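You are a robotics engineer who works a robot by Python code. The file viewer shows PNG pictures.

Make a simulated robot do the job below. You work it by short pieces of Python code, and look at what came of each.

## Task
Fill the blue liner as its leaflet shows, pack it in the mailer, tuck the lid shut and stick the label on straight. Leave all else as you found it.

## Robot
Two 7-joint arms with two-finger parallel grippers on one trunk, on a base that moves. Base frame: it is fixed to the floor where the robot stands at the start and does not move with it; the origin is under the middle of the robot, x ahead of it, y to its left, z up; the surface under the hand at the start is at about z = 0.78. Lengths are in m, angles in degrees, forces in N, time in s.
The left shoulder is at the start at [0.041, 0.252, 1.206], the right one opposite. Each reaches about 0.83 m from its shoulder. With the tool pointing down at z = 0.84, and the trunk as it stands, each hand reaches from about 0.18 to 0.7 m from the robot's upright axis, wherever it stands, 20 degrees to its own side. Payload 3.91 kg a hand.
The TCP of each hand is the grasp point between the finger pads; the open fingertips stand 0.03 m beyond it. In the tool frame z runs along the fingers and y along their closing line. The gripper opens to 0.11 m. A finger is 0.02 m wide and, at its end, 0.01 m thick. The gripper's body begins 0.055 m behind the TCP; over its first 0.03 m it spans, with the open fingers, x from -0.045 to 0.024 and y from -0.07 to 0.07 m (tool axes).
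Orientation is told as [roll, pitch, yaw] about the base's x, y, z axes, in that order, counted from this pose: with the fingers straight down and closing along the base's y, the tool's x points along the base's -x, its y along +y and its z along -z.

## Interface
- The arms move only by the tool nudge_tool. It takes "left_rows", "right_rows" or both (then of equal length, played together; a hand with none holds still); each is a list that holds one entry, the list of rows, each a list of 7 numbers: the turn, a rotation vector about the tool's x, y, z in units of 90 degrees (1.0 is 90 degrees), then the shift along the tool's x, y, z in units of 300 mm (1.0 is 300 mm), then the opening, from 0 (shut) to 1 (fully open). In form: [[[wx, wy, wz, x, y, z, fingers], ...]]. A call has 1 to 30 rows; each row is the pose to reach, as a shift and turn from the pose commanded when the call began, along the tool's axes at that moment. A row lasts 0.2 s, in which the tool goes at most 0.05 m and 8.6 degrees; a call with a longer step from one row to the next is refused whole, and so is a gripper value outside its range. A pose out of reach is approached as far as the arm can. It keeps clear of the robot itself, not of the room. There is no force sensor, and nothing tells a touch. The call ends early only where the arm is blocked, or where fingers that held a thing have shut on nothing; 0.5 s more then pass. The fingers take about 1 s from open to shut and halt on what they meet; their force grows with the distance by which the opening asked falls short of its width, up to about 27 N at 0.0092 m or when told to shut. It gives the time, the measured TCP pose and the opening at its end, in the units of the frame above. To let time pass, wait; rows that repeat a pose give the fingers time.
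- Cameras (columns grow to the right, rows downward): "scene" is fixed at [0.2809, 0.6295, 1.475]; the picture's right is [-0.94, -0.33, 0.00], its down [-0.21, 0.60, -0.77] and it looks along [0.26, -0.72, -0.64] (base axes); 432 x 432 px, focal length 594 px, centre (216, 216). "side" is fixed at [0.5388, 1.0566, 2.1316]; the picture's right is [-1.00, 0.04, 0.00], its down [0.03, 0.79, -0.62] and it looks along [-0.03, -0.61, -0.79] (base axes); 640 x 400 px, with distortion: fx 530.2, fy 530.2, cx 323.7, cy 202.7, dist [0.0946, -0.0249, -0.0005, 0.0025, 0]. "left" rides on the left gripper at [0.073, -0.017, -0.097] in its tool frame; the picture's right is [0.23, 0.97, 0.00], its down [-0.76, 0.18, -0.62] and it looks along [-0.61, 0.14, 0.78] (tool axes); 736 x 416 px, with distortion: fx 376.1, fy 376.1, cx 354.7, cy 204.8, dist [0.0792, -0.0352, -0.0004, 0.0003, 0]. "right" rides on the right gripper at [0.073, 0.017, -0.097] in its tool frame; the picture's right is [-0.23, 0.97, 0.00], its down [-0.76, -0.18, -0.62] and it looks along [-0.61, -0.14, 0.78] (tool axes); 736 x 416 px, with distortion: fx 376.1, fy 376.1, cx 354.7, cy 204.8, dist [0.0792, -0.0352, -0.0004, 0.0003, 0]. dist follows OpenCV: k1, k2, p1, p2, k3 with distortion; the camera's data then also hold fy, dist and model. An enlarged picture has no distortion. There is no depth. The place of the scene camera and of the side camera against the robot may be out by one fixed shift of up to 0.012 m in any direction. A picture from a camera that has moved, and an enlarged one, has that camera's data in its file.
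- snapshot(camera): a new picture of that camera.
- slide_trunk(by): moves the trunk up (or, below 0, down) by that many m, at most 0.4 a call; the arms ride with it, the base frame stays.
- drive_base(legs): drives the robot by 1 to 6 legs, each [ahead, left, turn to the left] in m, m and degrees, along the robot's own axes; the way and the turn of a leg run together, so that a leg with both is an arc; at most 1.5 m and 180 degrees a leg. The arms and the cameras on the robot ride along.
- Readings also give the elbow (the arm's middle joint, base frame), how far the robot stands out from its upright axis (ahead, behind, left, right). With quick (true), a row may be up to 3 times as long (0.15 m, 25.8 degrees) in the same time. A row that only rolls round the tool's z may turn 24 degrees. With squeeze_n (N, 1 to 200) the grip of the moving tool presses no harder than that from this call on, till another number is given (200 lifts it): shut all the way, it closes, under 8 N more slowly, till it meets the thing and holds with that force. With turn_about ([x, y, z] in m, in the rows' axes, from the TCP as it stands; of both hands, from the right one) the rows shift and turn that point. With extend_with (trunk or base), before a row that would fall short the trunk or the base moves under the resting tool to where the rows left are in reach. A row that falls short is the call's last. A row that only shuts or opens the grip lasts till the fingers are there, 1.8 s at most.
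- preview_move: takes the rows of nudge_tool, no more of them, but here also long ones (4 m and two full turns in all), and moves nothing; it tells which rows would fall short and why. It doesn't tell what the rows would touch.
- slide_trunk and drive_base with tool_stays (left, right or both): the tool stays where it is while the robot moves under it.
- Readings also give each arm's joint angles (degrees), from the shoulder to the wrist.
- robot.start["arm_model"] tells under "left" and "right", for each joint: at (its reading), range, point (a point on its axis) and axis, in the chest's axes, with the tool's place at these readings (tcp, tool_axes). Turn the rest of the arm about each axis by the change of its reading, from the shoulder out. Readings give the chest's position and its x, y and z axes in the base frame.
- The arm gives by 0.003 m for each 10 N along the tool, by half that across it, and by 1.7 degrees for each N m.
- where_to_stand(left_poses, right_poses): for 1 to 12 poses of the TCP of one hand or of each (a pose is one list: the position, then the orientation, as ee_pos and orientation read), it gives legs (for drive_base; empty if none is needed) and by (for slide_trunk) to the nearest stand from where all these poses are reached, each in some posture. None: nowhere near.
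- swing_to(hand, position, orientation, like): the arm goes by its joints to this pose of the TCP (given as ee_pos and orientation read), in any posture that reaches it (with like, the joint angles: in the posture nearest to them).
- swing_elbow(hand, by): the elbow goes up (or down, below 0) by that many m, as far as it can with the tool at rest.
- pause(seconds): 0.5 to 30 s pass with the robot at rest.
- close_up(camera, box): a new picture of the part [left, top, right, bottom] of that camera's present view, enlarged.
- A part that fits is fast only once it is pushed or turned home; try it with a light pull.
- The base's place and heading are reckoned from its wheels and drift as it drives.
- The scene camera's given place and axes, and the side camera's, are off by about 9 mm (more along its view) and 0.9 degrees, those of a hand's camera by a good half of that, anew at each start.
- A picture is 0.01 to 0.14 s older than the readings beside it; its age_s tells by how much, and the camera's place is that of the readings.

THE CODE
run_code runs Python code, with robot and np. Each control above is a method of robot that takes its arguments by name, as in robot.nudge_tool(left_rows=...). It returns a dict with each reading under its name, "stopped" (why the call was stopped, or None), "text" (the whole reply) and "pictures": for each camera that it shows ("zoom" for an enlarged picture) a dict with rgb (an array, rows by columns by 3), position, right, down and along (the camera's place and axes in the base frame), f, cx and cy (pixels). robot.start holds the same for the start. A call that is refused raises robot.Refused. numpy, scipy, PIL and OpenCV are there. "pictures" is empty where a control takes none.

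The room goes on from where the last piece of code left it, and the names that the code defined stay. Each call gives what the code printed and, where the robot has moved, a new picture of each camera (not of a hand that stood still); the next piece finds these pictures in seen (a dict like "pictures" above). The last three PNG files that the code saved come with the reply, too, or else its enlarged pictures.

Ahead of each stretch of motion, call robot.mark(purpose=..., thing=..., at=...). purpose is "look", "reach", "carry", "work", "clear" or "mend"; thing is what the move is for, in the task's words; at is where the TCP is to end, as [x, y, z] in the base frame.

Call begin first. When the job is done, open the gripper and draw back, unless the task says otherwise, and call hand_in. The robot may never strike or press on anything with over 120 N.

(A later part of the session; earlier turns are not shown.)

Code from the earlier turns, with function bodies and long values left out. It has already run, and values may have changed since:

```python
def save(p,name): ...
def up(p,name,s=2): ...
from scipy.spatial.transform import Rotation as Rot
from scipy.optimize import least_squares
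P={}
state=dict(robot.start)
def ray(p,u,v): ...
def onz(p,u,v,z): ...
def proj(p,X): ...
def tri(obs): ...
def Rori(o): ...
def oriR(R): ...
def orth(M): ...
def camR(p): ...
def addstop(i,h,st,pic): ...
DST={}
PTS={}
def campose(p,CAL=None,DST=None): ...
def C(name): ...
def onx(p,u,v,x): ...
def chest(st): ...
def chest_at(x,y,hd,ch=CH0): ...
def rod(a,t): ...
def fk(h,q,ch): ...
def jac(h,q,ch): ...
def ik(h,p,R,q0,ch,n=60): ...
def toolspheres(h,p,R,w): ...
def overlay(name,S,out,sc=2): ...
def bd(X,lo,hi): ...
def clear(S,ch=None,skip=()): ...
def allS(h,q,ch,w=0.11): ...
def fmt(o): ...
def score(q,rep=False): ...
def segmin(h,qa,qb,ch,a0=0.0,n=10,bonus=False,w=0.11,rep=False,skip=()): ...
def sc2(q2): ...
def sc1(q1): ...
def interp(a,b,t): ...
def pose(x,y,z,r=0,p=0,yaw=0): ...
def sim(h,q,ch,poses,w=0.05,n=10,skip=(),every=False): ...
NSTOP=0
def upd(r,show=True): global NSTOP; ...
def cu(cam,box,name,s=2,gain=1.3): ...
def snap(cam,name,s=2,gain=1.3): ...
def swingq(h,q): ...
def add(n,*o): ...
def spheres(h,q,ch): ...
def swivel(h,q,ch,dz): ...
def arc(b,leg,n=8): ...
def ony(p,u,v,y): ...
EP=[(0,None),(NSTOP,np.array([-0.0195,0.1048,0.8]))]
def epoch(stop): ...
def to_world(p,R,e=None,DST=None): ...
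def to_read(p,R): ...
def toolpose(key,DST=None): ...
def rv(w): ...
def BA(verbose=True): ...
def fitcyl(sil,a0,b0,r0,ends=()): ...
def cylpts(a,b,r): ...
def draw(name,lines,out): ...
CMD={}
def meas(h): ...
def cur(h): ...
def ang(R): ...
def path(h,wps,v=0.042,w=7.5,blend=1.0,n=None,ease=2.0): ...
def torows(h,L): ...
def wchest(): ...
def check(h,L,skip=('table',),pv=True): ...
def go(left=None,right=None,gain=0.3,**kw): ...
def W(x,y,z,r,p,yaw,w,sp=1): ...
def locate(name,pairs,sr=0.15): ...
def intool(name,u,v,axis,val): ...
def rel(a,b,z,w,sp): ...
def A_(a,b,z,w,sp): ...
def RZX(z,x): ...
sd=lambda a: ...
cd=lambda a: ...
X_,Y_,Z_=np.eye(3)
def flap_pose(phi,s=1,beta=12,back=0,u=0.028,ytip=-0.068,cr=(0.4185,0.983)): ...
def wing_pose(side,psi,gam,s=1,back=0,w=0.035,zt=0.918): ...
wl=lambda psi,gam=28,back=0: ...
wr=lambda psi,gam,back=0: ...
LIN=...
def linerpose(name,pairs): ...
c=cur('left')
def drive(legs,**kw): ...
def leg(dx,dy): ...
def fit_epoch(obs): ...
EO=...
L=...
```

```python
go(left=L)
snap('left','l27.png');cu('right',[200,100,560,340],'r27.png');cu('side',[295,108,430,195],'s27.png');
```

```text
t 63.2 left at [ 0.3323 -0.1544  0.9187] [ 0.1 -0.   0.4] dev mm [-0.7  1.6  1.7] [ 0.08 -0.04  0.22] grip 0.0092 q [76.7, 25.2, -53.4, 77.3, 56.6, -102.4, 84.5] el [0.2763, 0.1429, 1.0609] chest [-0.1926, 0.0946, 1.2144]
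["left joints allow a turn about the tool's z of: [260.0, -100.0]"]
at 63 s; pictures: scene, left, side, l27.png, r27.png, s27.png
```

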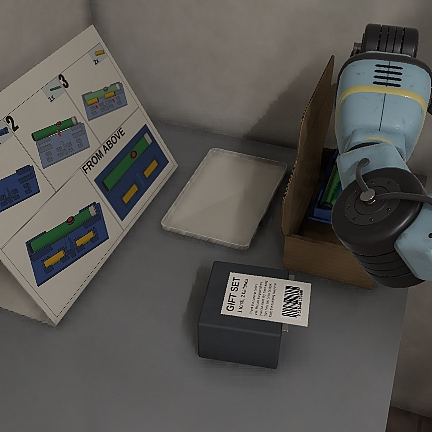

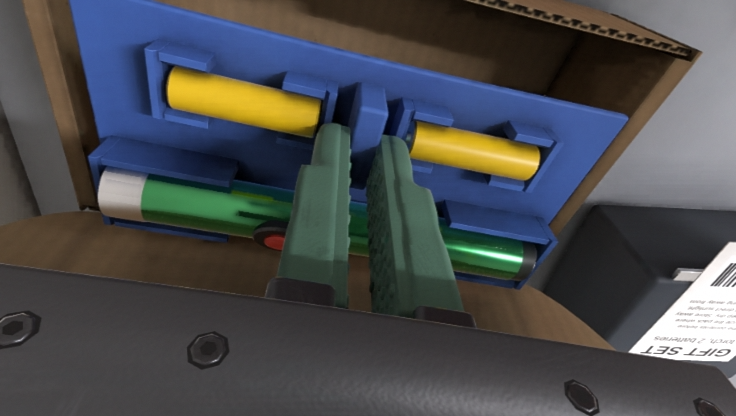

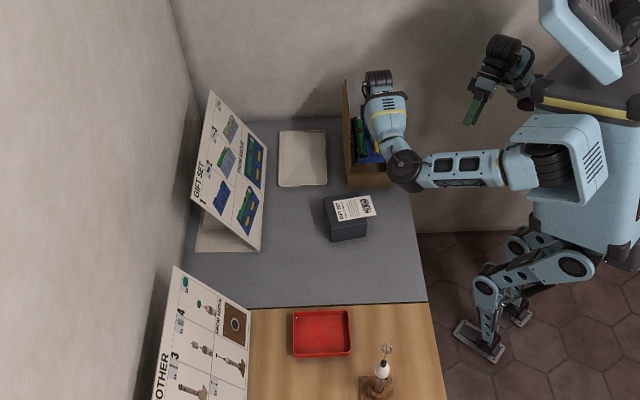

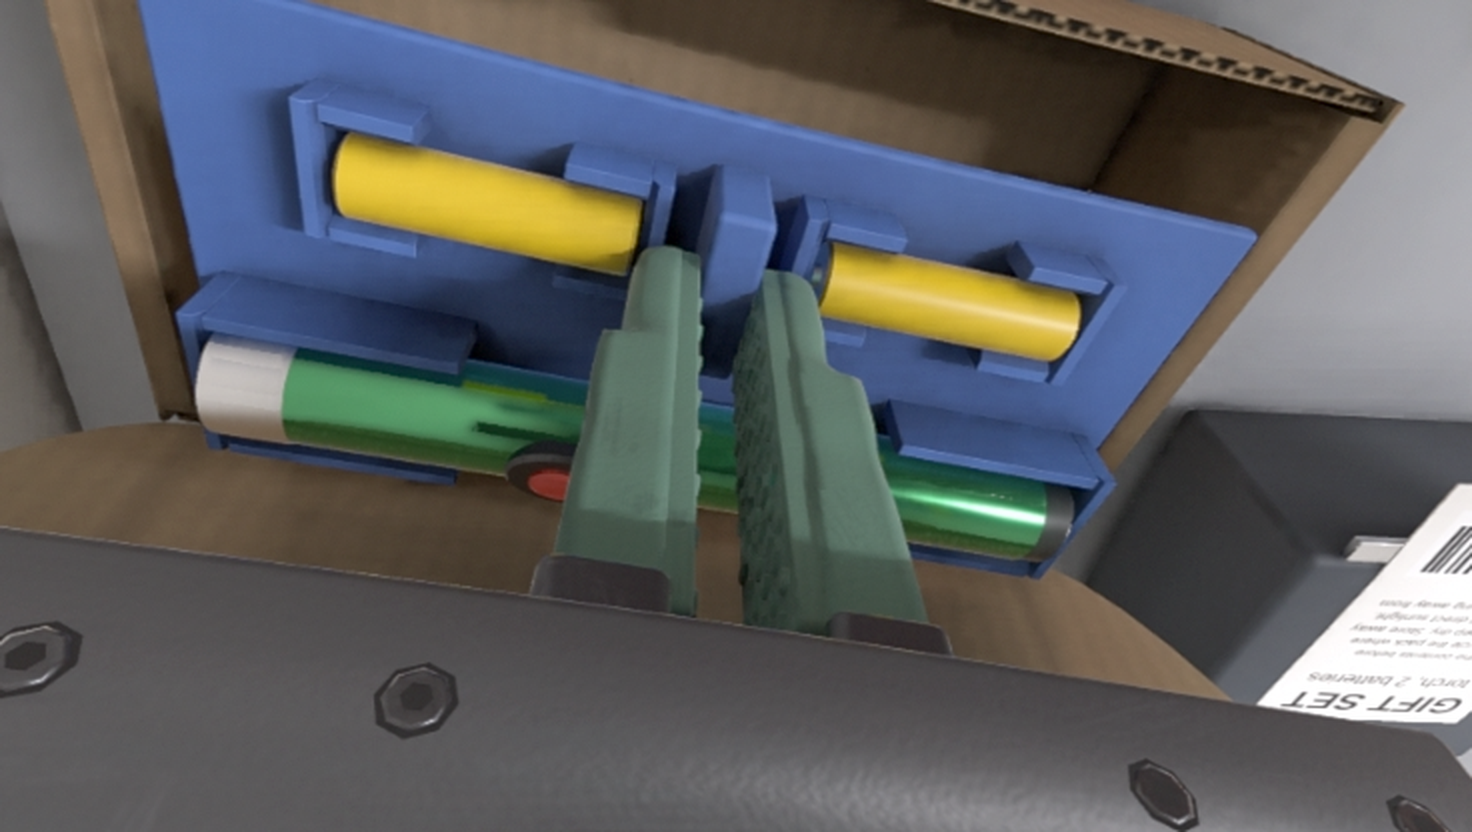

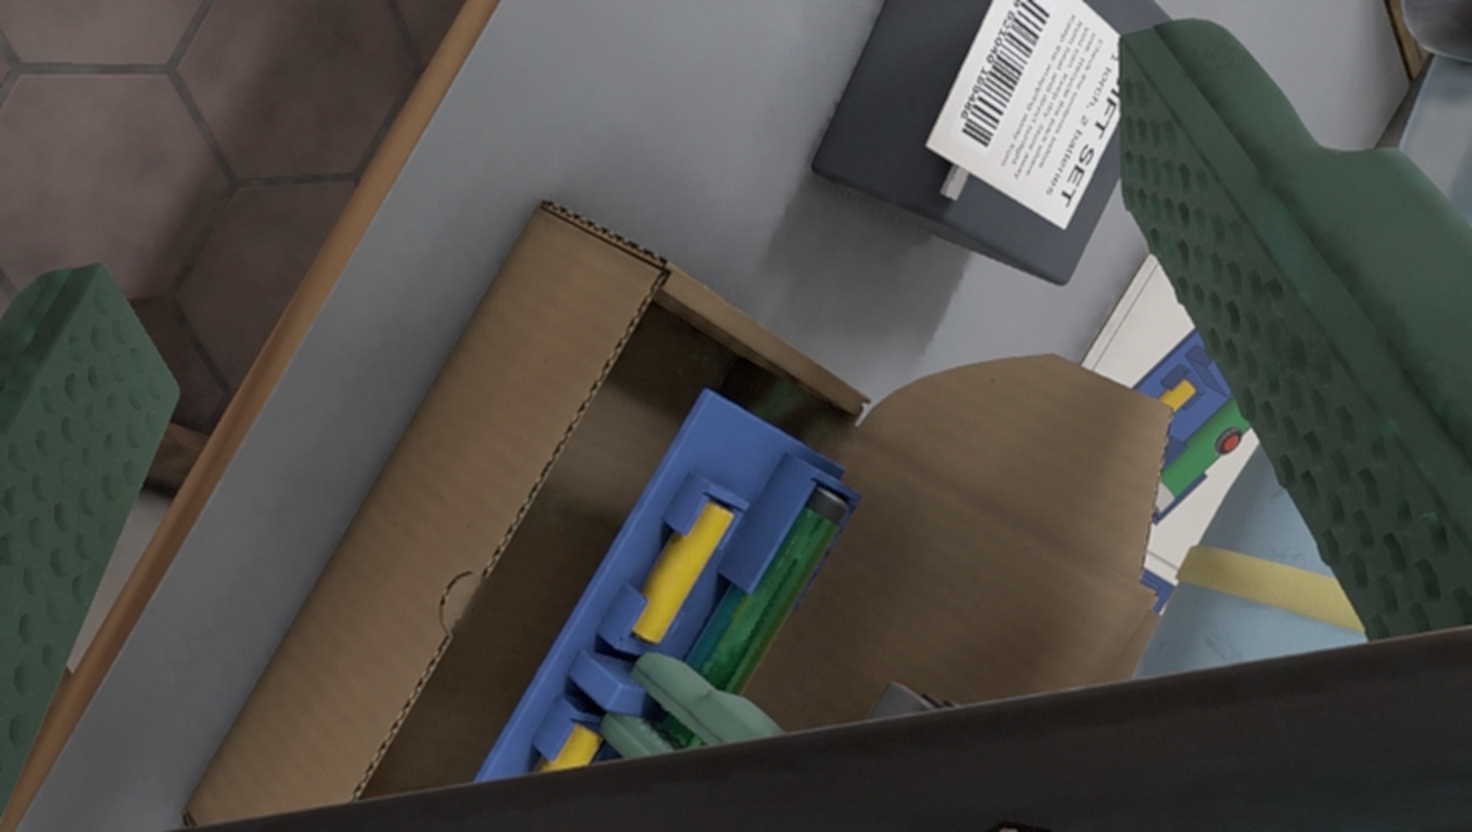

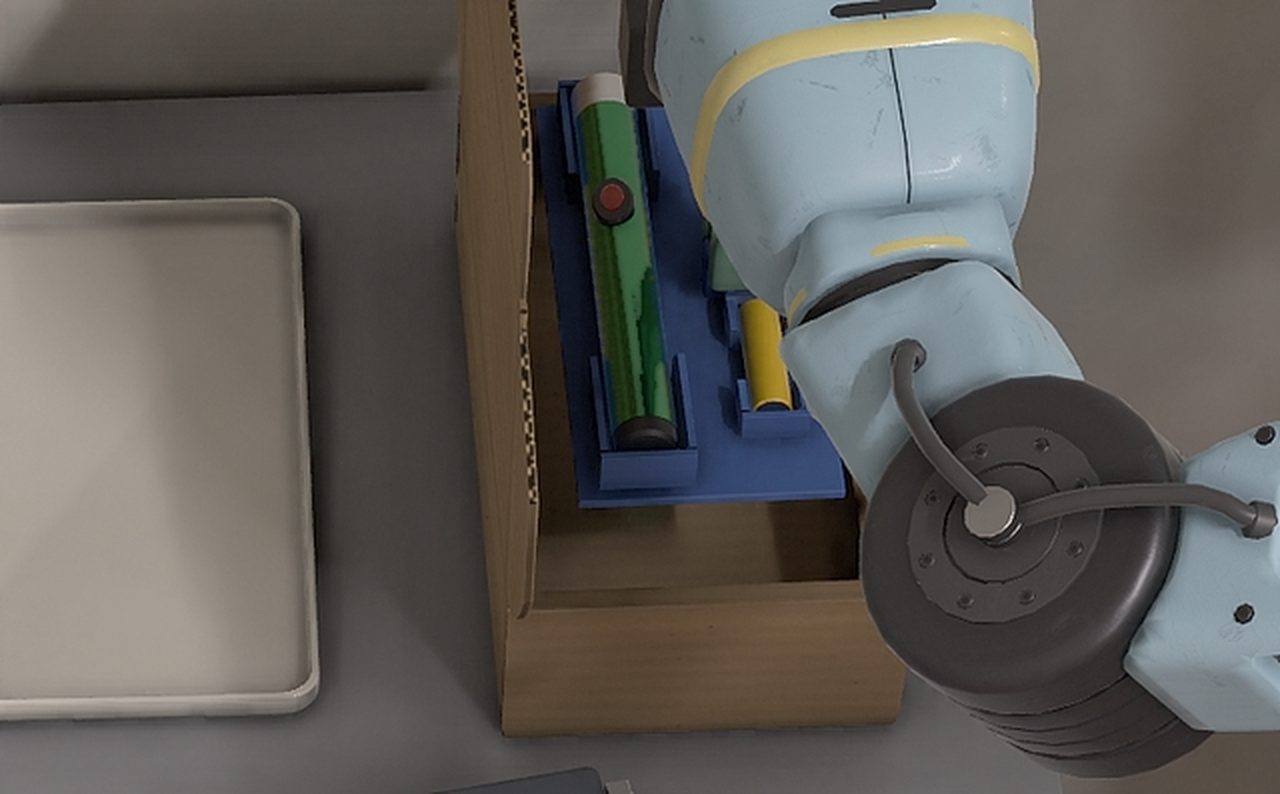

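```python
t27,R27=locate('l27',[('box_FL_t',1405,104),('lab_NR',1463,483),('lab_T',1280,707)])
c=C('l27')
print([onz(c,u,v,0.8486) for u,v in[(48,0),(85,0),(160,412),(1350,115),(1245,228),(1386,119),(940,3)]])
x=linerpose('l27',[('lin_NL',1258,233),('tpL_far',1040,577),('tpL_near',1116,483),('tpR_far',210,449),('tpR_near',177,316),('p1_a',289,99),('p2L_near',1126,286)])
CMD['left']=to_read(t27,R27)
L=path('left',[W(0.3335,-0.156,0.86,0,0,0.2,0,0.5),W(0.3335,-0.156,0.8315,0,0,0.2,0,0.25)]);check('left',L,skip=('table','box'),pv=False)
```

```text
res px [-1.6 -1.2  1.8  3.1  0.2 -2.1] shift [-0.6 -2.3  0.7] [ 0.09 -0.01  0.14]
tool [ 0.3319 -0.1567  0.9186] [ 0.21 -0.01  0.6 ]
[array([ 0.3217, -0.2837,  0.8486]), array([ 0.3201, -0.2773,  0.8486]), array([ 0.4201, -0.2836,  0.8486]), array([ 0.2833, -0.0386,  0.8486]), array([ 0.3088, -0.0424,  0.8486]), array([ 0.2824, -0.0311,  0.8486]), array([ 0.2826, -0.1261,  0.8486])]
res [-2.4 -0.5 -1.5  1.7  0.4 -1.5 -1.5  0.3  3.  -2.1 -2.1  1.7  3.7  0.3] 
liner [ 0.3492 -0.1565  0.8716] [0.07 0.58 0.62] rel tcp [ 0.0174  0.0002 -0.047 ]
left 8 rows; pred q [ 71.  23. -56.  69.  53. -92.  80.] el [0.258 0.143 1.031] e 0.000 lid 0.030 wings 0.030
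at 63 s; pictures: none, as the robot has not moved
```

```python
L=path('left',[W(0.3335,-0.157,0.86,0,0,0.2,0,0.5),W(0.3335,-0.157,0.8312,0,0,0.2,0,0.25)])
go(left=L,gain=0)
snap('left','l28.png');cu('side',[295,108,430,195],'s28.png');
```

```text
t 65.1 left at [ 0.3336 -0.156   0.832 ] [-0.2 -0.2 -0.1] dev mm [0.2 1.  0.8] [-0.17 -0.22 -0.26] grip 0.0092 q [71.5, 23.2, -56.9, 69.2, 52.9, -91.2, 80.5] el [0.2606, 0.1436, 1.0307] chest [-0.193, 0.0947, 1.2146]
["left joints allow a turn about the tool's z of: [260.0, -130.0]"]
at 65 s; pictures: scene, left, side, l28.png, s28.png
```

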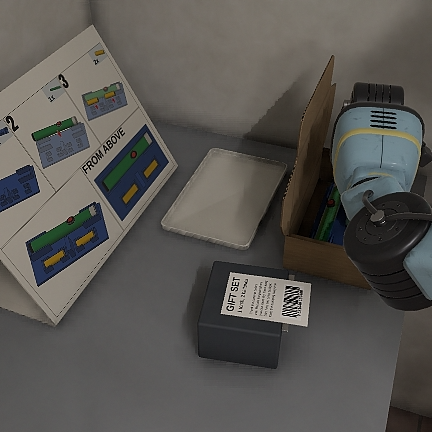

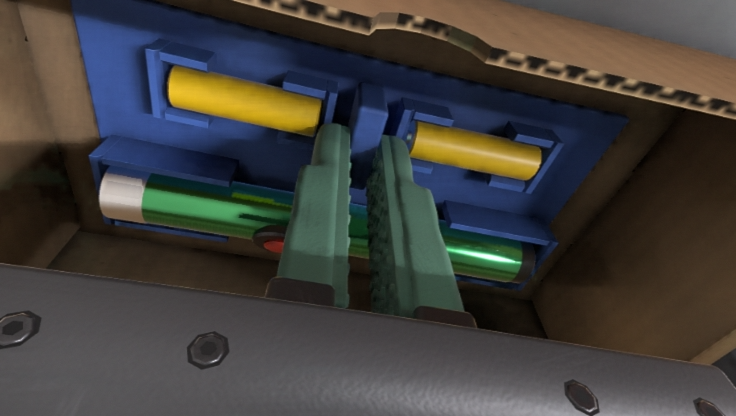

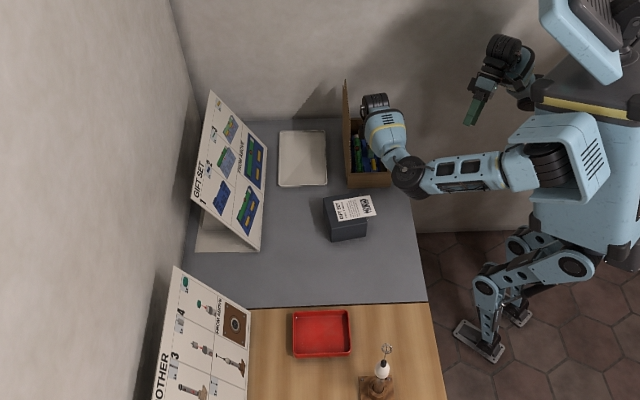

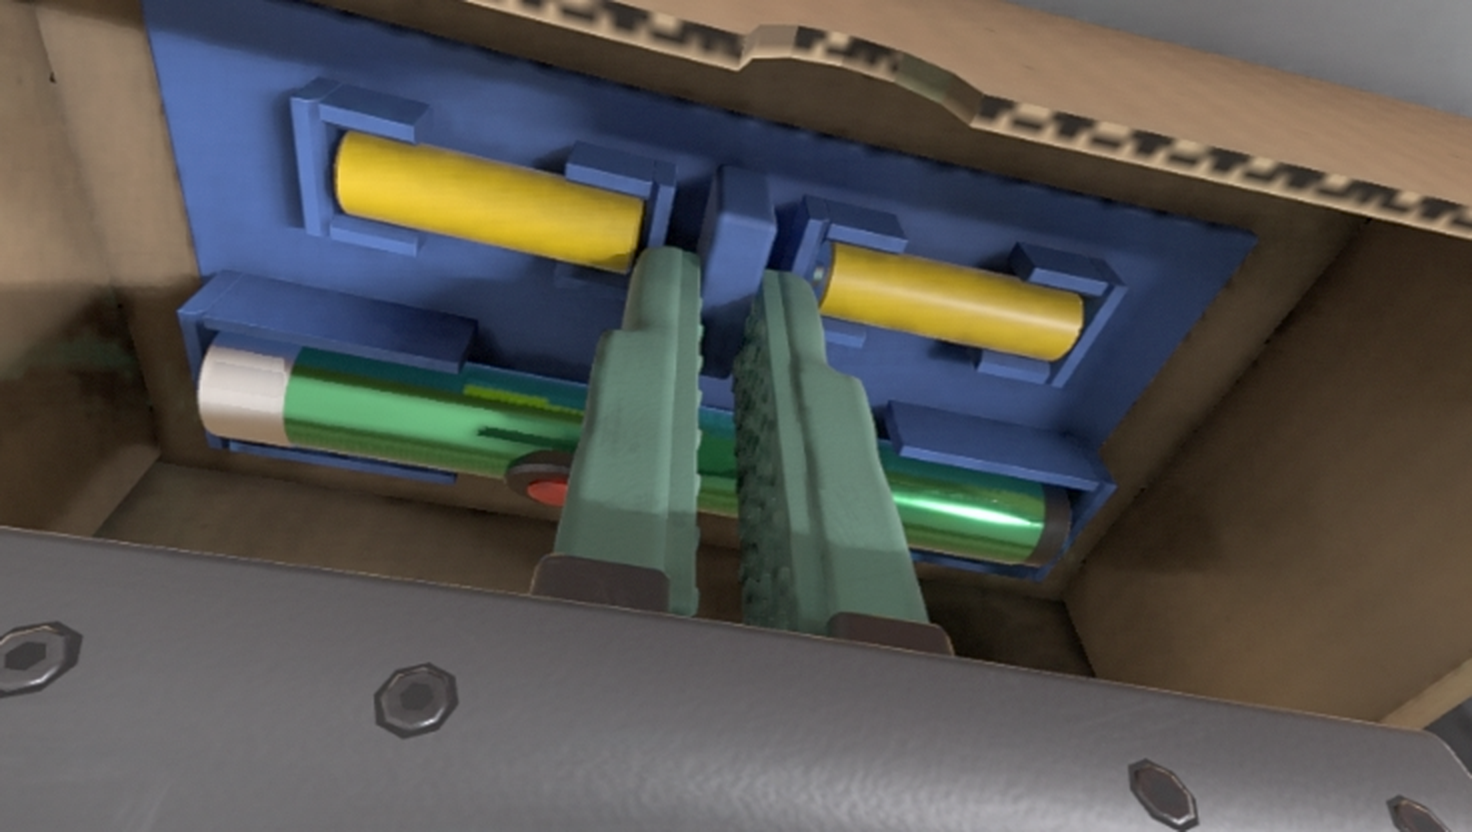

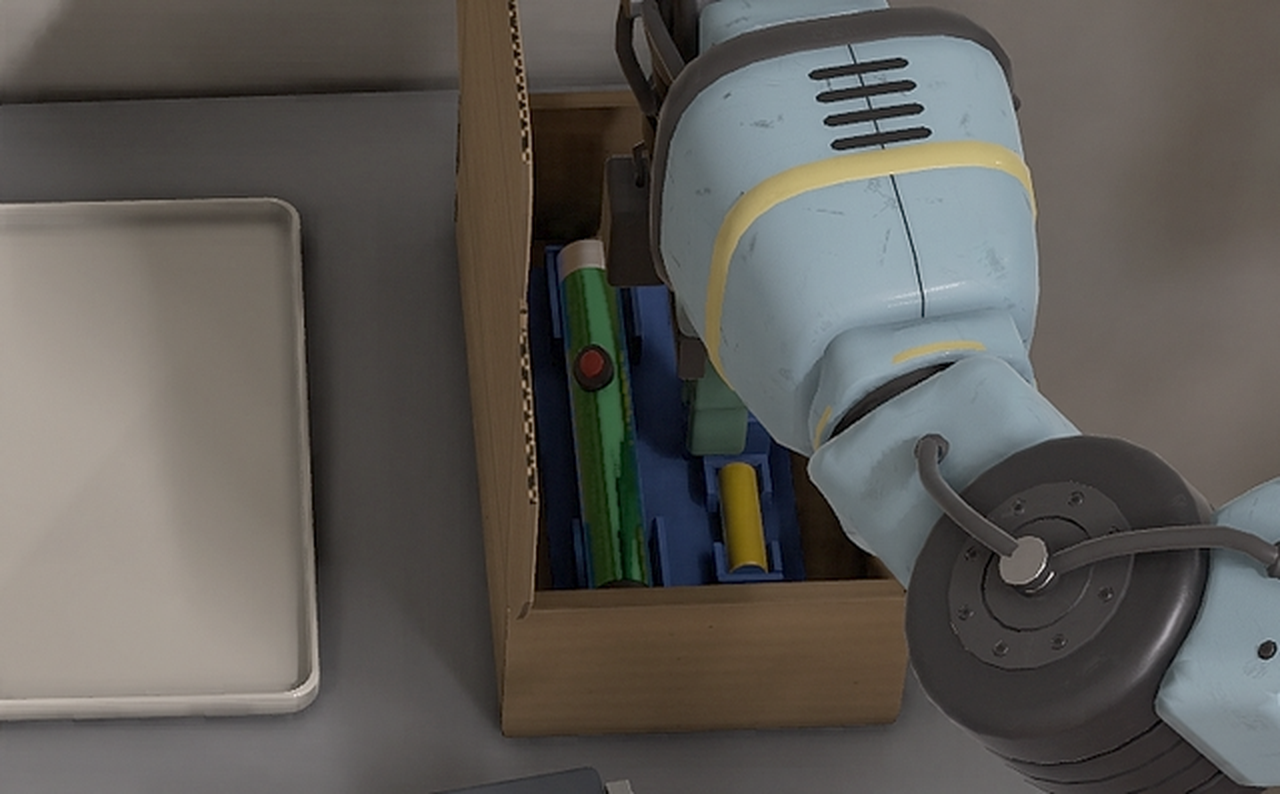

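```python
c=C('r3_lid')
for nm,uv in[('wcrease',(340,268)),('wcrease',(520,362)),('wcrease',(700,440)),('wroot',(720,445)),('lidcorner',(747,461)),('fcrease',(730,495)),('fcrease',(560,770)),('hinge',(230,310)),('hinge',(40,660)),('wcorner',(605,66)),('wtop',(793,131)),('flap',(930,590)),('flap',(975,645)),('flap',(992,720)),('flap',(955,820))]:
    print(nm,onx(c,*uv,0.4168))
print('floor corners',onz(C('l28'),160,460,0.7817),onz(C('l28'),1062,600,0.7817),onz(C('l28'),1365,220,0.7817),onz(C('l28'),52,75,0.7817))
```

```text
wcrease [ 0.4168 -0.0432  0.8716]
wcrease [ 0.4168 -0.0428  0.9295]
wcrease [ 0.4168 -0.04    0.9744]
wroot [ 0.4168 -0.0391  0.9785]
lidcorner [ 0.4168 -0.0394  0.9849]
fcrease [ 0.4168 -0.046   0.9854]
fcrease [ 0.4168 -0.102   0.9843]
hinge [ 0.4168 -0.0636  0.8471]
hinge [ 0.4168 -0.1541  0.8521]
wcorner [0.4168 0.0184 0.9088]
wtop [0.4168 0.0183 0.9575]
flap [ 0.4168 -0.044   1.0253]
flap [ 0.4168 -0.0482  1.0359]
flap [ 0.4168 -0.0567  1.0439]
flap [ 0.4168 -0.0723  1.0468]
floor corners [ 0.4181 -0.2735  0.7817] [ 0.4174 -0.0344  0.7817] [ 0.2998 -0.0389  0.7817] [ 0.3279 -0.2723  0.7817]
at 65 s; pictures: none, as the robot has not moved
```

```python
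def wing_pose(side,psi,gam,s=1,back=0,w=0.035,zt=0.918,xc=0.4183):
    wh=np.array([-sd(psi),side*cd(psi),0]);z=-(sd(gam)*wh+cd(gam)*Z_)
    tip=np.array([xc,-0.1557+side*0.1137,zt])+w*wh
    return tip-(0.03+back)*z,RZX(z,s*(cd(gam)*wh-sd(gam)*Z_))
wl=lambda psi,gam=24,back=0:wing_pose(1,psi,gam,1,back,w=0.040,zt=0.944)
L=path('left',[W(0.3335,-0.157,0.86,0,0,0.2,0.02,0.6),W(0.328,-0.13,0.93,0,0,-8,0.024),W(0.335,-0.02,1.0,-10,0,-45,0.028),(np.array([0.385,0.03,1.02]),interp(pose(0,0,0,-10,0,-45),wl(0),0.75)[1],0.028),wl(0,back=0.05)+(0.028,),wl(0,back=0.03)+(0.026,0.5)])
check('left',L,skip=('table','box'))
Lf=L+[wl(a)+(0.006,) for a in np.arange(0,126,7)]
check('left',Lf,skip=('table','box','wings'),pv=False)
print(robot.preview_move(left_rows=[torows('left',Lf[::-2][::-1])])['text'])
```

```text
left 18 rows; pred q [ 62.  66. -37. 102.  82. -79. -19.] el [0.294 0.376 1.115] e 0.000 lid 0.028 wings 0.007
every row is in reach
left 36 rows; pred q [  85.   38.  -68.   95.   52. -112.  120.] el [0.311 0.202 1.109] e 0.000 lid 0.019
every row is in reach
at 65 s; pictures: scene, side
```

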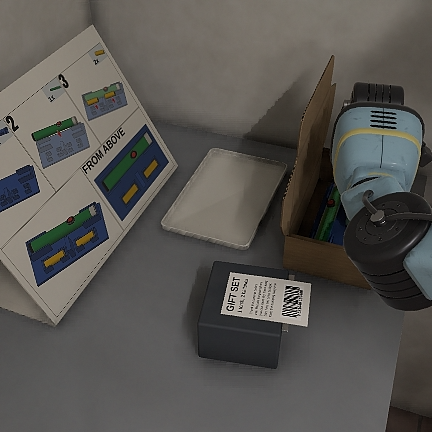

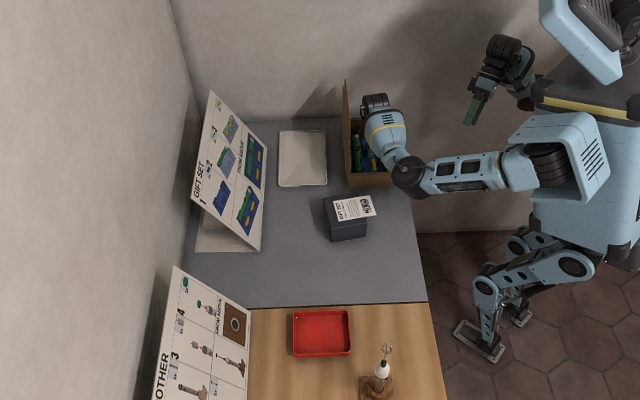

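```python
robot.mark(purpose='clear',thing='blue liner',at=[0.333,-0.157,0.9])
c=cur('left');go(left=[c+(0.02,)],gain=0)
robot.mark(purpose='reach',thing='lid',at=wl(0)[0].round(3).tolist())
L=path('left',[W(0.3335,-0.157,0.86,0,0,0.2,0.02,0.6),W(0.328,-0.13,0.93,0,0,-8,0.024),W(0.335,-0.02,1.0,-10,0,-45,0.028),(np.array([0.385,0.03,1.02]),interp(pose(0,0,0,-10,0,-45),wl(0),0.75)[1],0.028),wl(0,back=0.05)+(0.028,),wl(0,back=0.028)+(0.026,0.5)])
go(left=L)
snap('left','l29.png');cu('right',[200,100,560,340],'r29.png');cu('scene',[250,50,432,300],'c29.png');
```

```text
t 65.7 left at [ 0.3337 -0.1561  0.8318] [-0.2 -0.2 -0.1] dev mm [0.2 0.9 0.6] [-0.24 -0.22 -0.26] grip 0.02 q [71.5, 23.2, -56.9, 69.2, 52.9, -91.2, 80.5] el [0.2606, 0.1436, 1.0307] chest [-0.1929, 0.0947, 1.2145]
["left joints allow a turn about the tool's z of: [260.0, -130.0]"]
t 70.0 left at [0.4194 0.0231 0.9963] [ -0.1 -24.2 -90.3] dev mm [ 1.1  1.5 -0.7] [-0.23  0.05 -0.36] grip 0.0268 q [61.3, 65.6, -36.1, 101.7, 82.3, -79.4, -19.4] el [0.2967, 0.3742, 1.1125] chest [-0.1927, 0.0945, 1.2142]
["left joints allow a turn about the tool's z of: [150.0, -190.0]"]
at 70 s; pictures: scene, left, side, l29.png, r29.png, c29.png
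```

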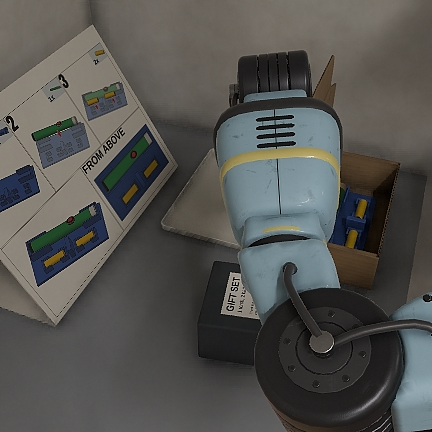

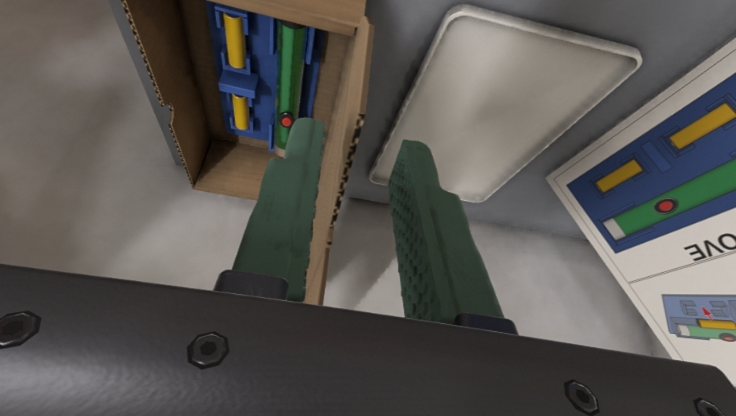

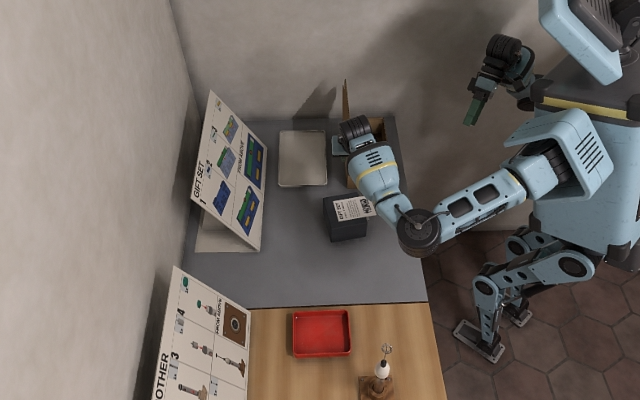

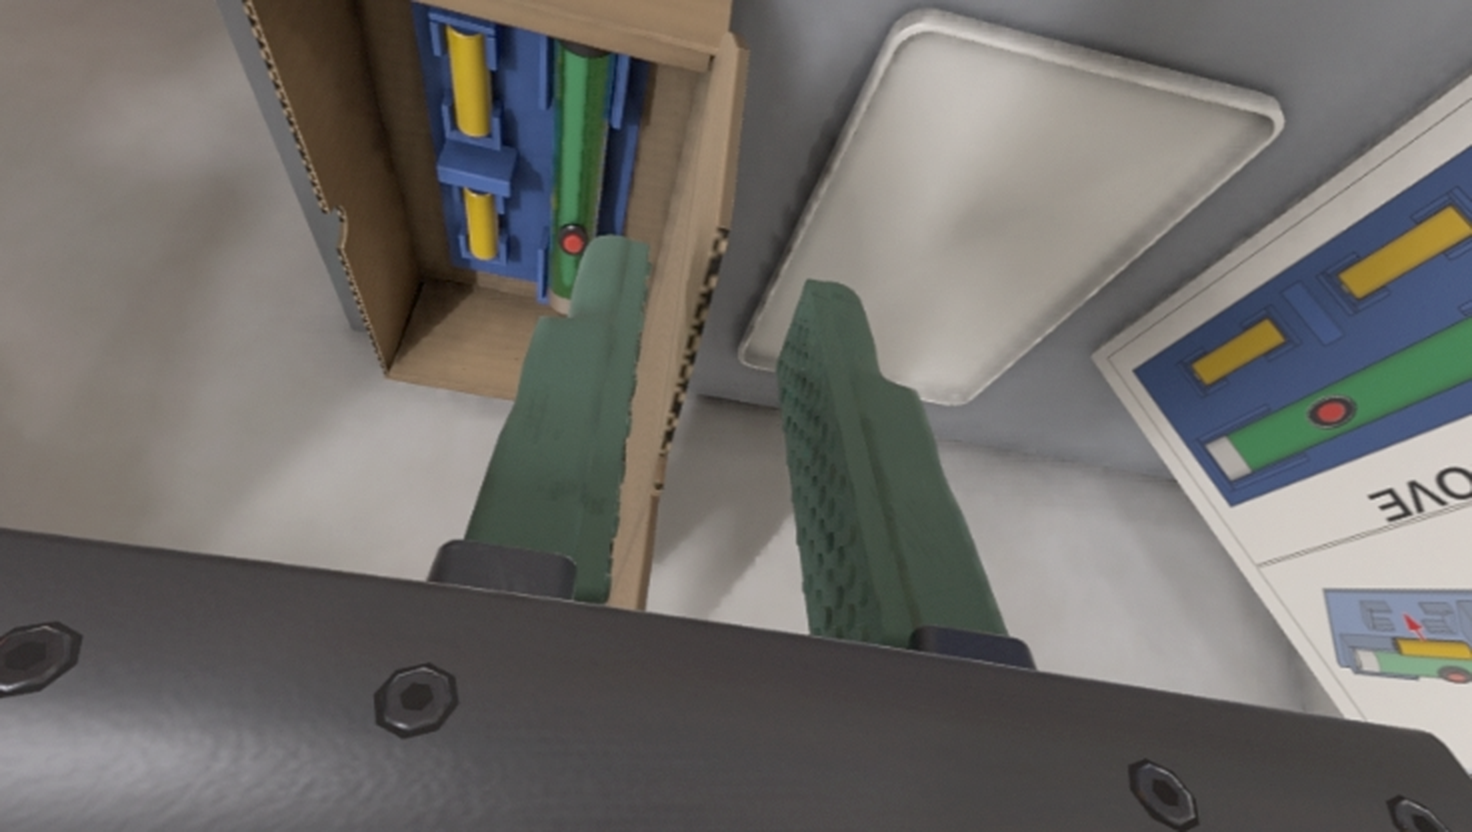

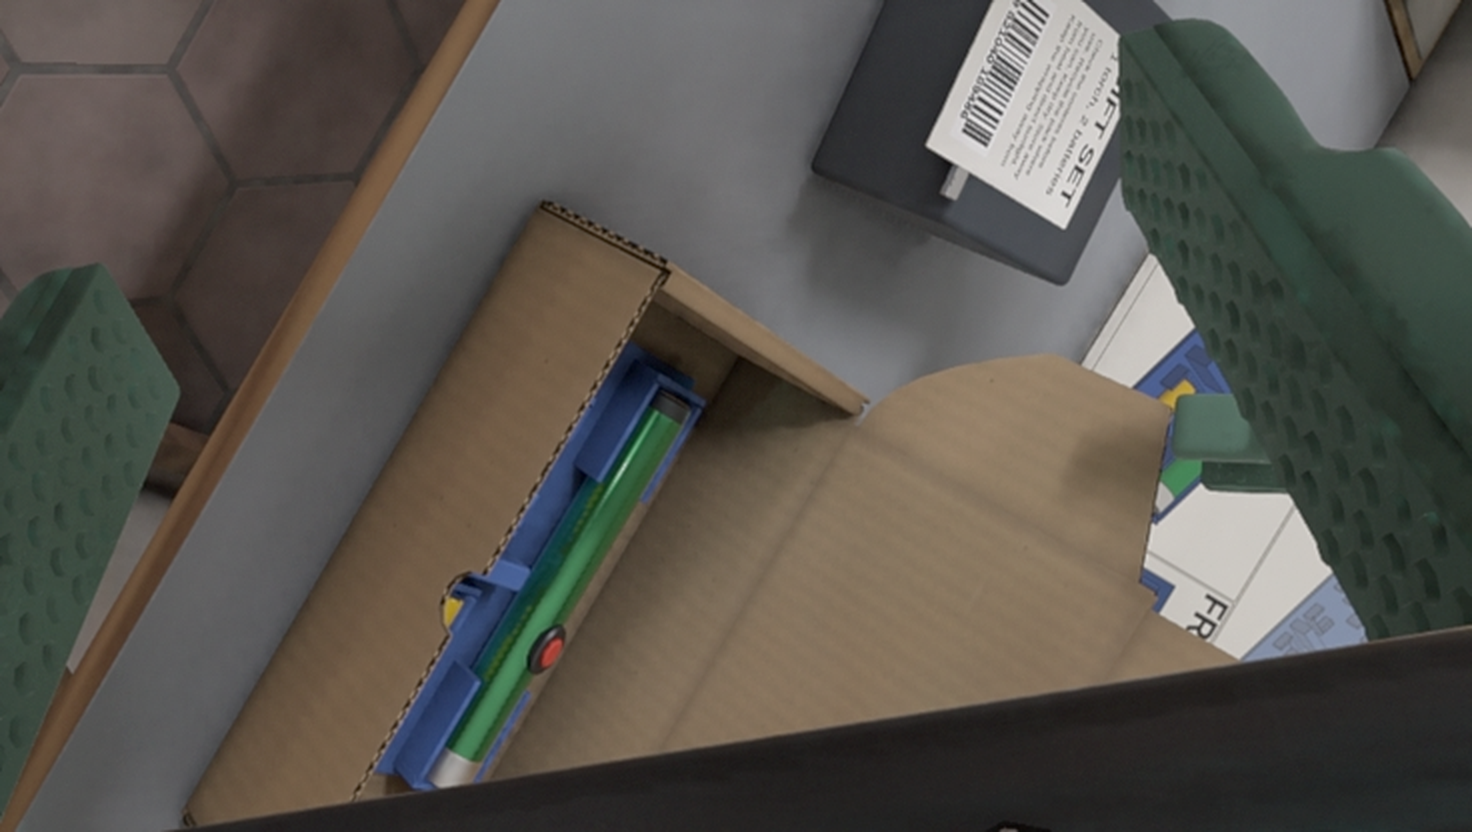

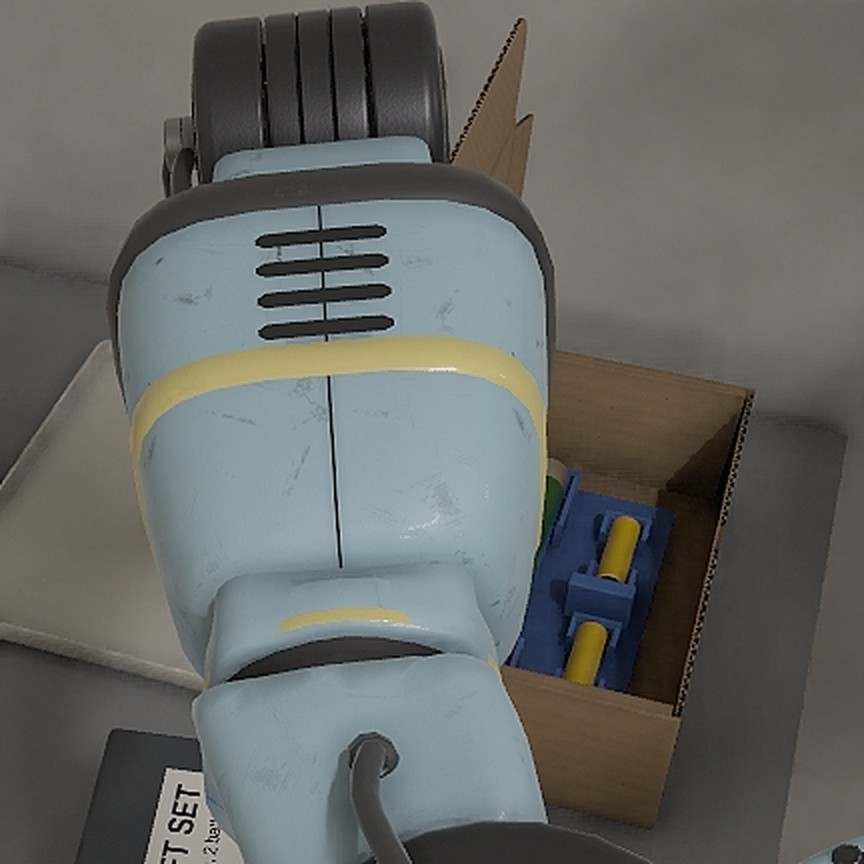

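```python
t29,R29=locate('l29',[('wingL_top',720,229),('wingL_root',657,487),('box_FR_t',386,377),('leaf_d',1108,357)])
CMD['left']=to_read(t29,R29)
L=path('left',[wl(0)+(0.014,0.4)],ease=1.5)
L+=[wl(0)+(0.006,)]
go(left=L,gain=0,squeeze_n=8)
robot.mark(purpose='work',thing='lid',at=wl(120)[0].round(3).tolist())
L=path('left',[wl(a)+(0.006,) for a in np.arange(5,121,5)],blend=0,w=7)
check('left',L,skip=('table','box','wings'),pv=False)
go(left=L,gain=0)
snap('left','l30.png');cu('right',[200,100,560,340],'r30.png');cu('scene',[250,50,432,300],'c30.png');
```

```text
res px [ 0.4  1.  -0.1 -1.4 -1.5 -0.2  0.6  0.4] shift [ 0.6 -0.2 -0.5] [ 0.02 -0.01 -0.12]
tool [0.4204 0.0232 0.9954] [ -0.06 -24.15 -90.43]
t 71.5 left at [0.4169 0.0099 0.9716] [  0.1 -24.2 -89.9] dev mm [-1.4 -0.3  0.2] [-0.21 -0.08  0.18] grip 0.0073 q [60.2, 63.1, -37.6, 100.5, 79.3, -77.4, -18.7] el [0.2971, 0.3665, 1.0991] chest [-0.1927, 0.0945, 1.2142]
["left joints allow a turn about the tool's z of: [150.0, -190.0]"]
left 19 rows; pred q [  84.   38.  -65.   94.   50. -113.  120.] el [0.309 0.199 1.101] e 0.000 lid 0.018
t 76.3 left at [ 0.3727 -0.0689  0.9725] [ -0.  -24.   29.9] dev mm [-0.4 -0.8  1.1] [-0.03 -0.03 -0.16] grip 0.0063 q [82.4, 37.2, -63.3, 94.5, 48.7, -114.0, 118.9] el [0.3094, 0.1969, 1.0944] chest [-0.193, 0.0946, 1.2146]
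["left joints allow a turn about the tool's z of: [300.0, -50.0]"]
at 76 s; pictures: scene, left, side, l30.png, r30.png, c30.png
```

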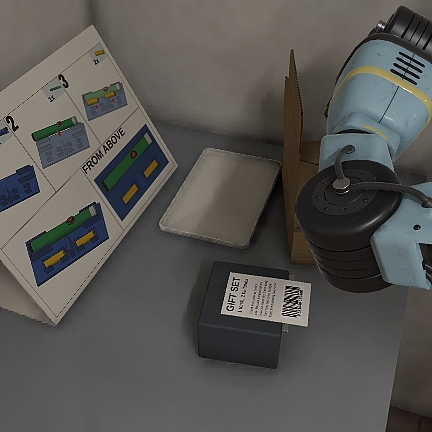

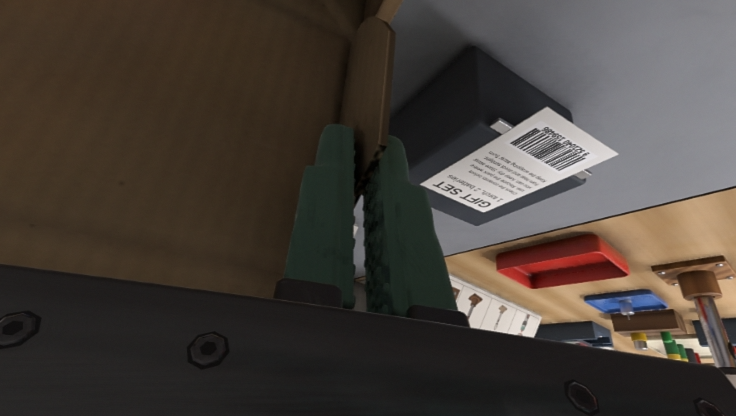

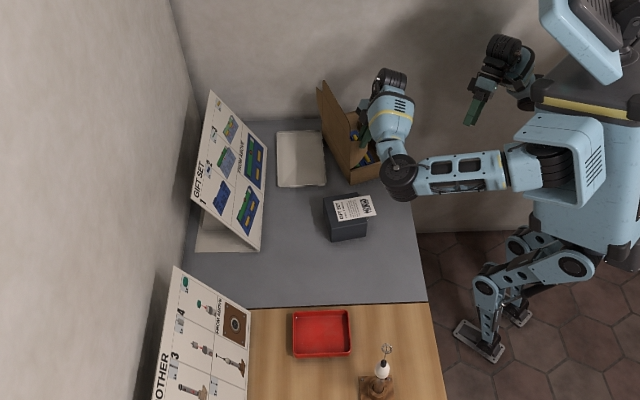

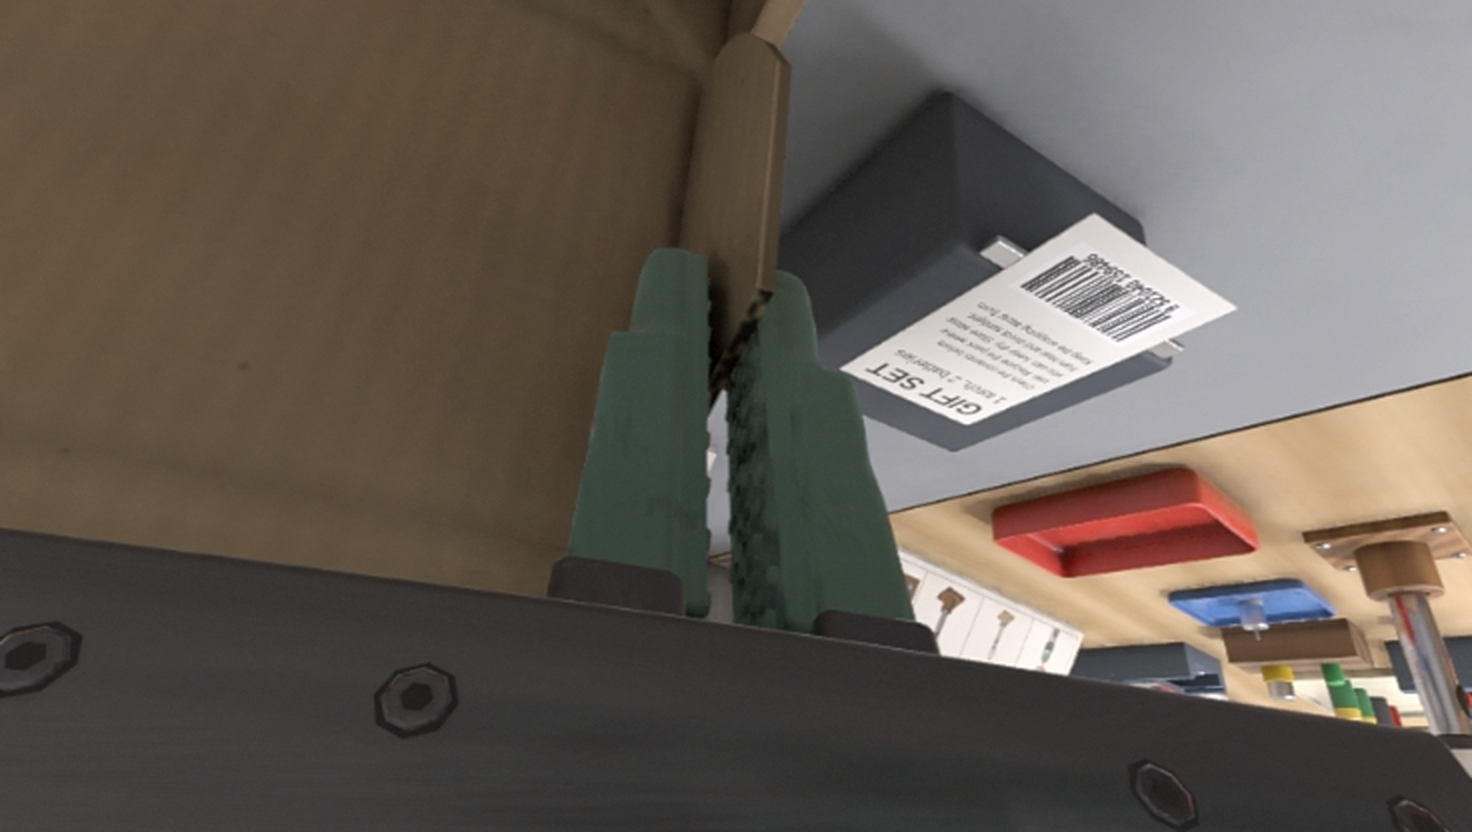

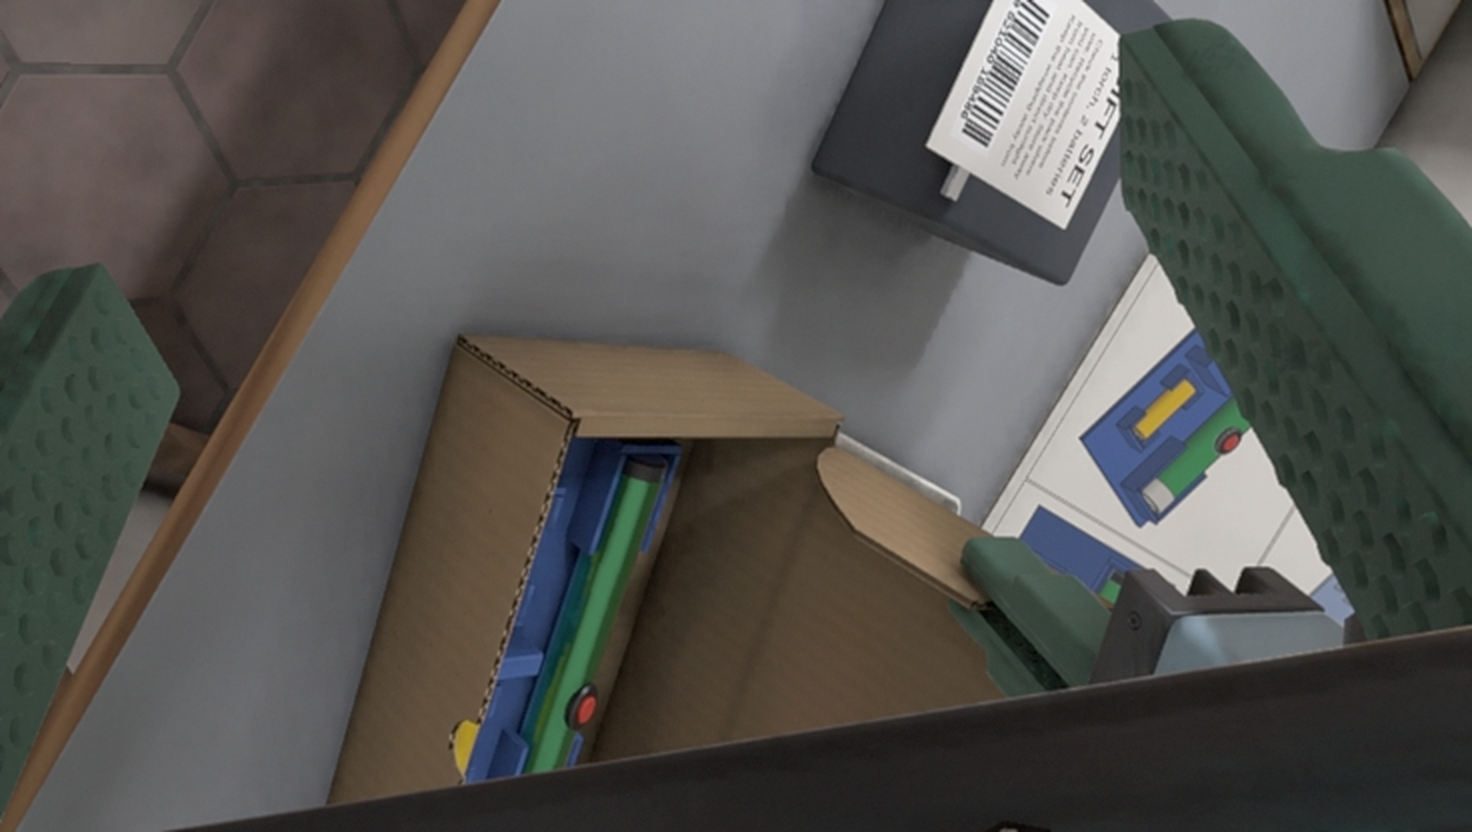

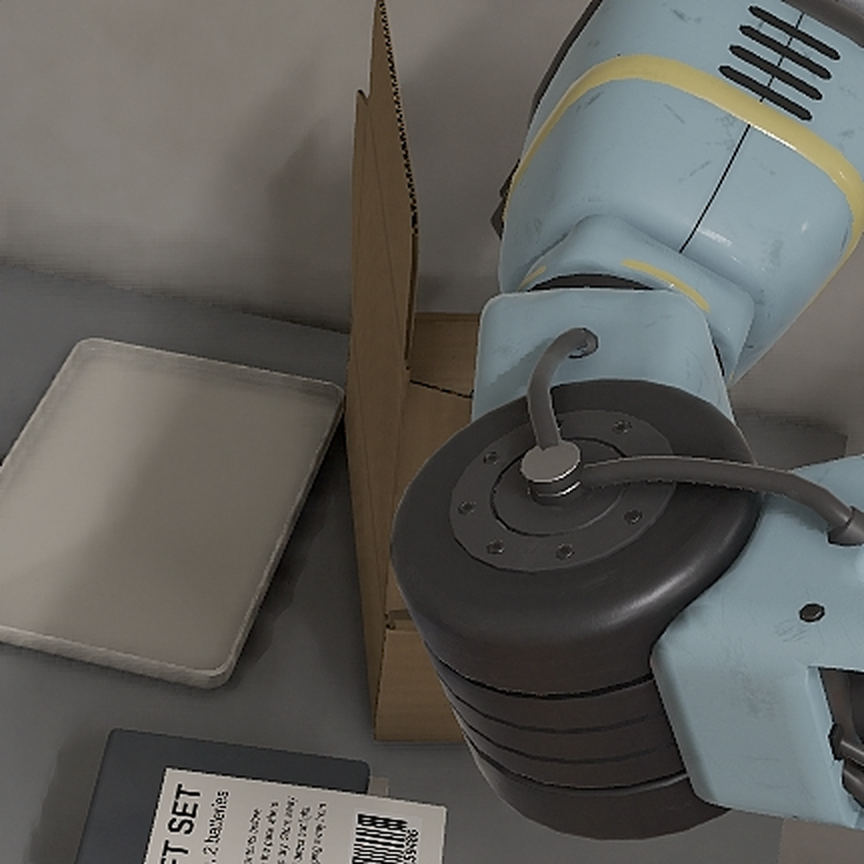

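```python
locate('r30',[('lab_NR',926,146),('lab_FR',1065,229),('lab_T',1064,205)])
c=C('r30')
FLb=onz(c,458,336,0.779);BLb=onz(c,722,352,0.779);FLt=onz(c,574,411,0.8486);BLt=onz(c,845,417,0.8486);print(FLb,BLb,FLt,BLt)
d=BLt-FLt;print(np.linalg.norm(d),np.degrees(np.arctan2(d[1],d[0])))
locate('l30',[('lab_NR',1094,213),('lab_NL',1238,307),('lab_FR',840,369),('lab_FL',967,424)])
w1=tri([(c,855,531),(C('l30'),784,62)]);w2=tri([(c,980,607),(C('l30'),768,292)]);print(w1,w2)
cu('side',[260,70,420,200],'s30.png');cu('scene',[150,140,295,285],'c30t.png');cu('left',[260,0,460,130],'l30z.png',gain=1.8);
```

```text
res px [ 0.4 -1.8 -1.9 -0.4  1.5  2.3] shift [-0.4  0.7  0.1] [ 0.02 -0.   -0.07]
tool [ 0.0664 -0.0627  1.056 ] [ 39.57  -2.07 -32.34]
[ 0.281  -0.0859  0.779 ] [ 0.4114 -0.0404  0.779 ] [ 0.2792 -0.0845  0.8486] [ 0.4129 -0.0389  0.8486]
0.14132072319143174 18.82575947748362
res px [ 0.5  0.3  0.4  1.1 -0.5 -1.4 -0.7 -0.4] shift [-1.  -0.2  0.1] [ 0.01  0.09 -0.07]
tool [ 0.3721 -0.0689  0.9722] [ -0.03 -23.88  29.79]
(array([ 0.3592, -0.0727,  0.9104]), array([0.0005, 0.0005])) (array([ 0.3596, -0.0723,  0.96  ]), array([0.0016, 0.0016]))
at 76 s; pictures: s30.png, c30t.png, l30z.png
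```

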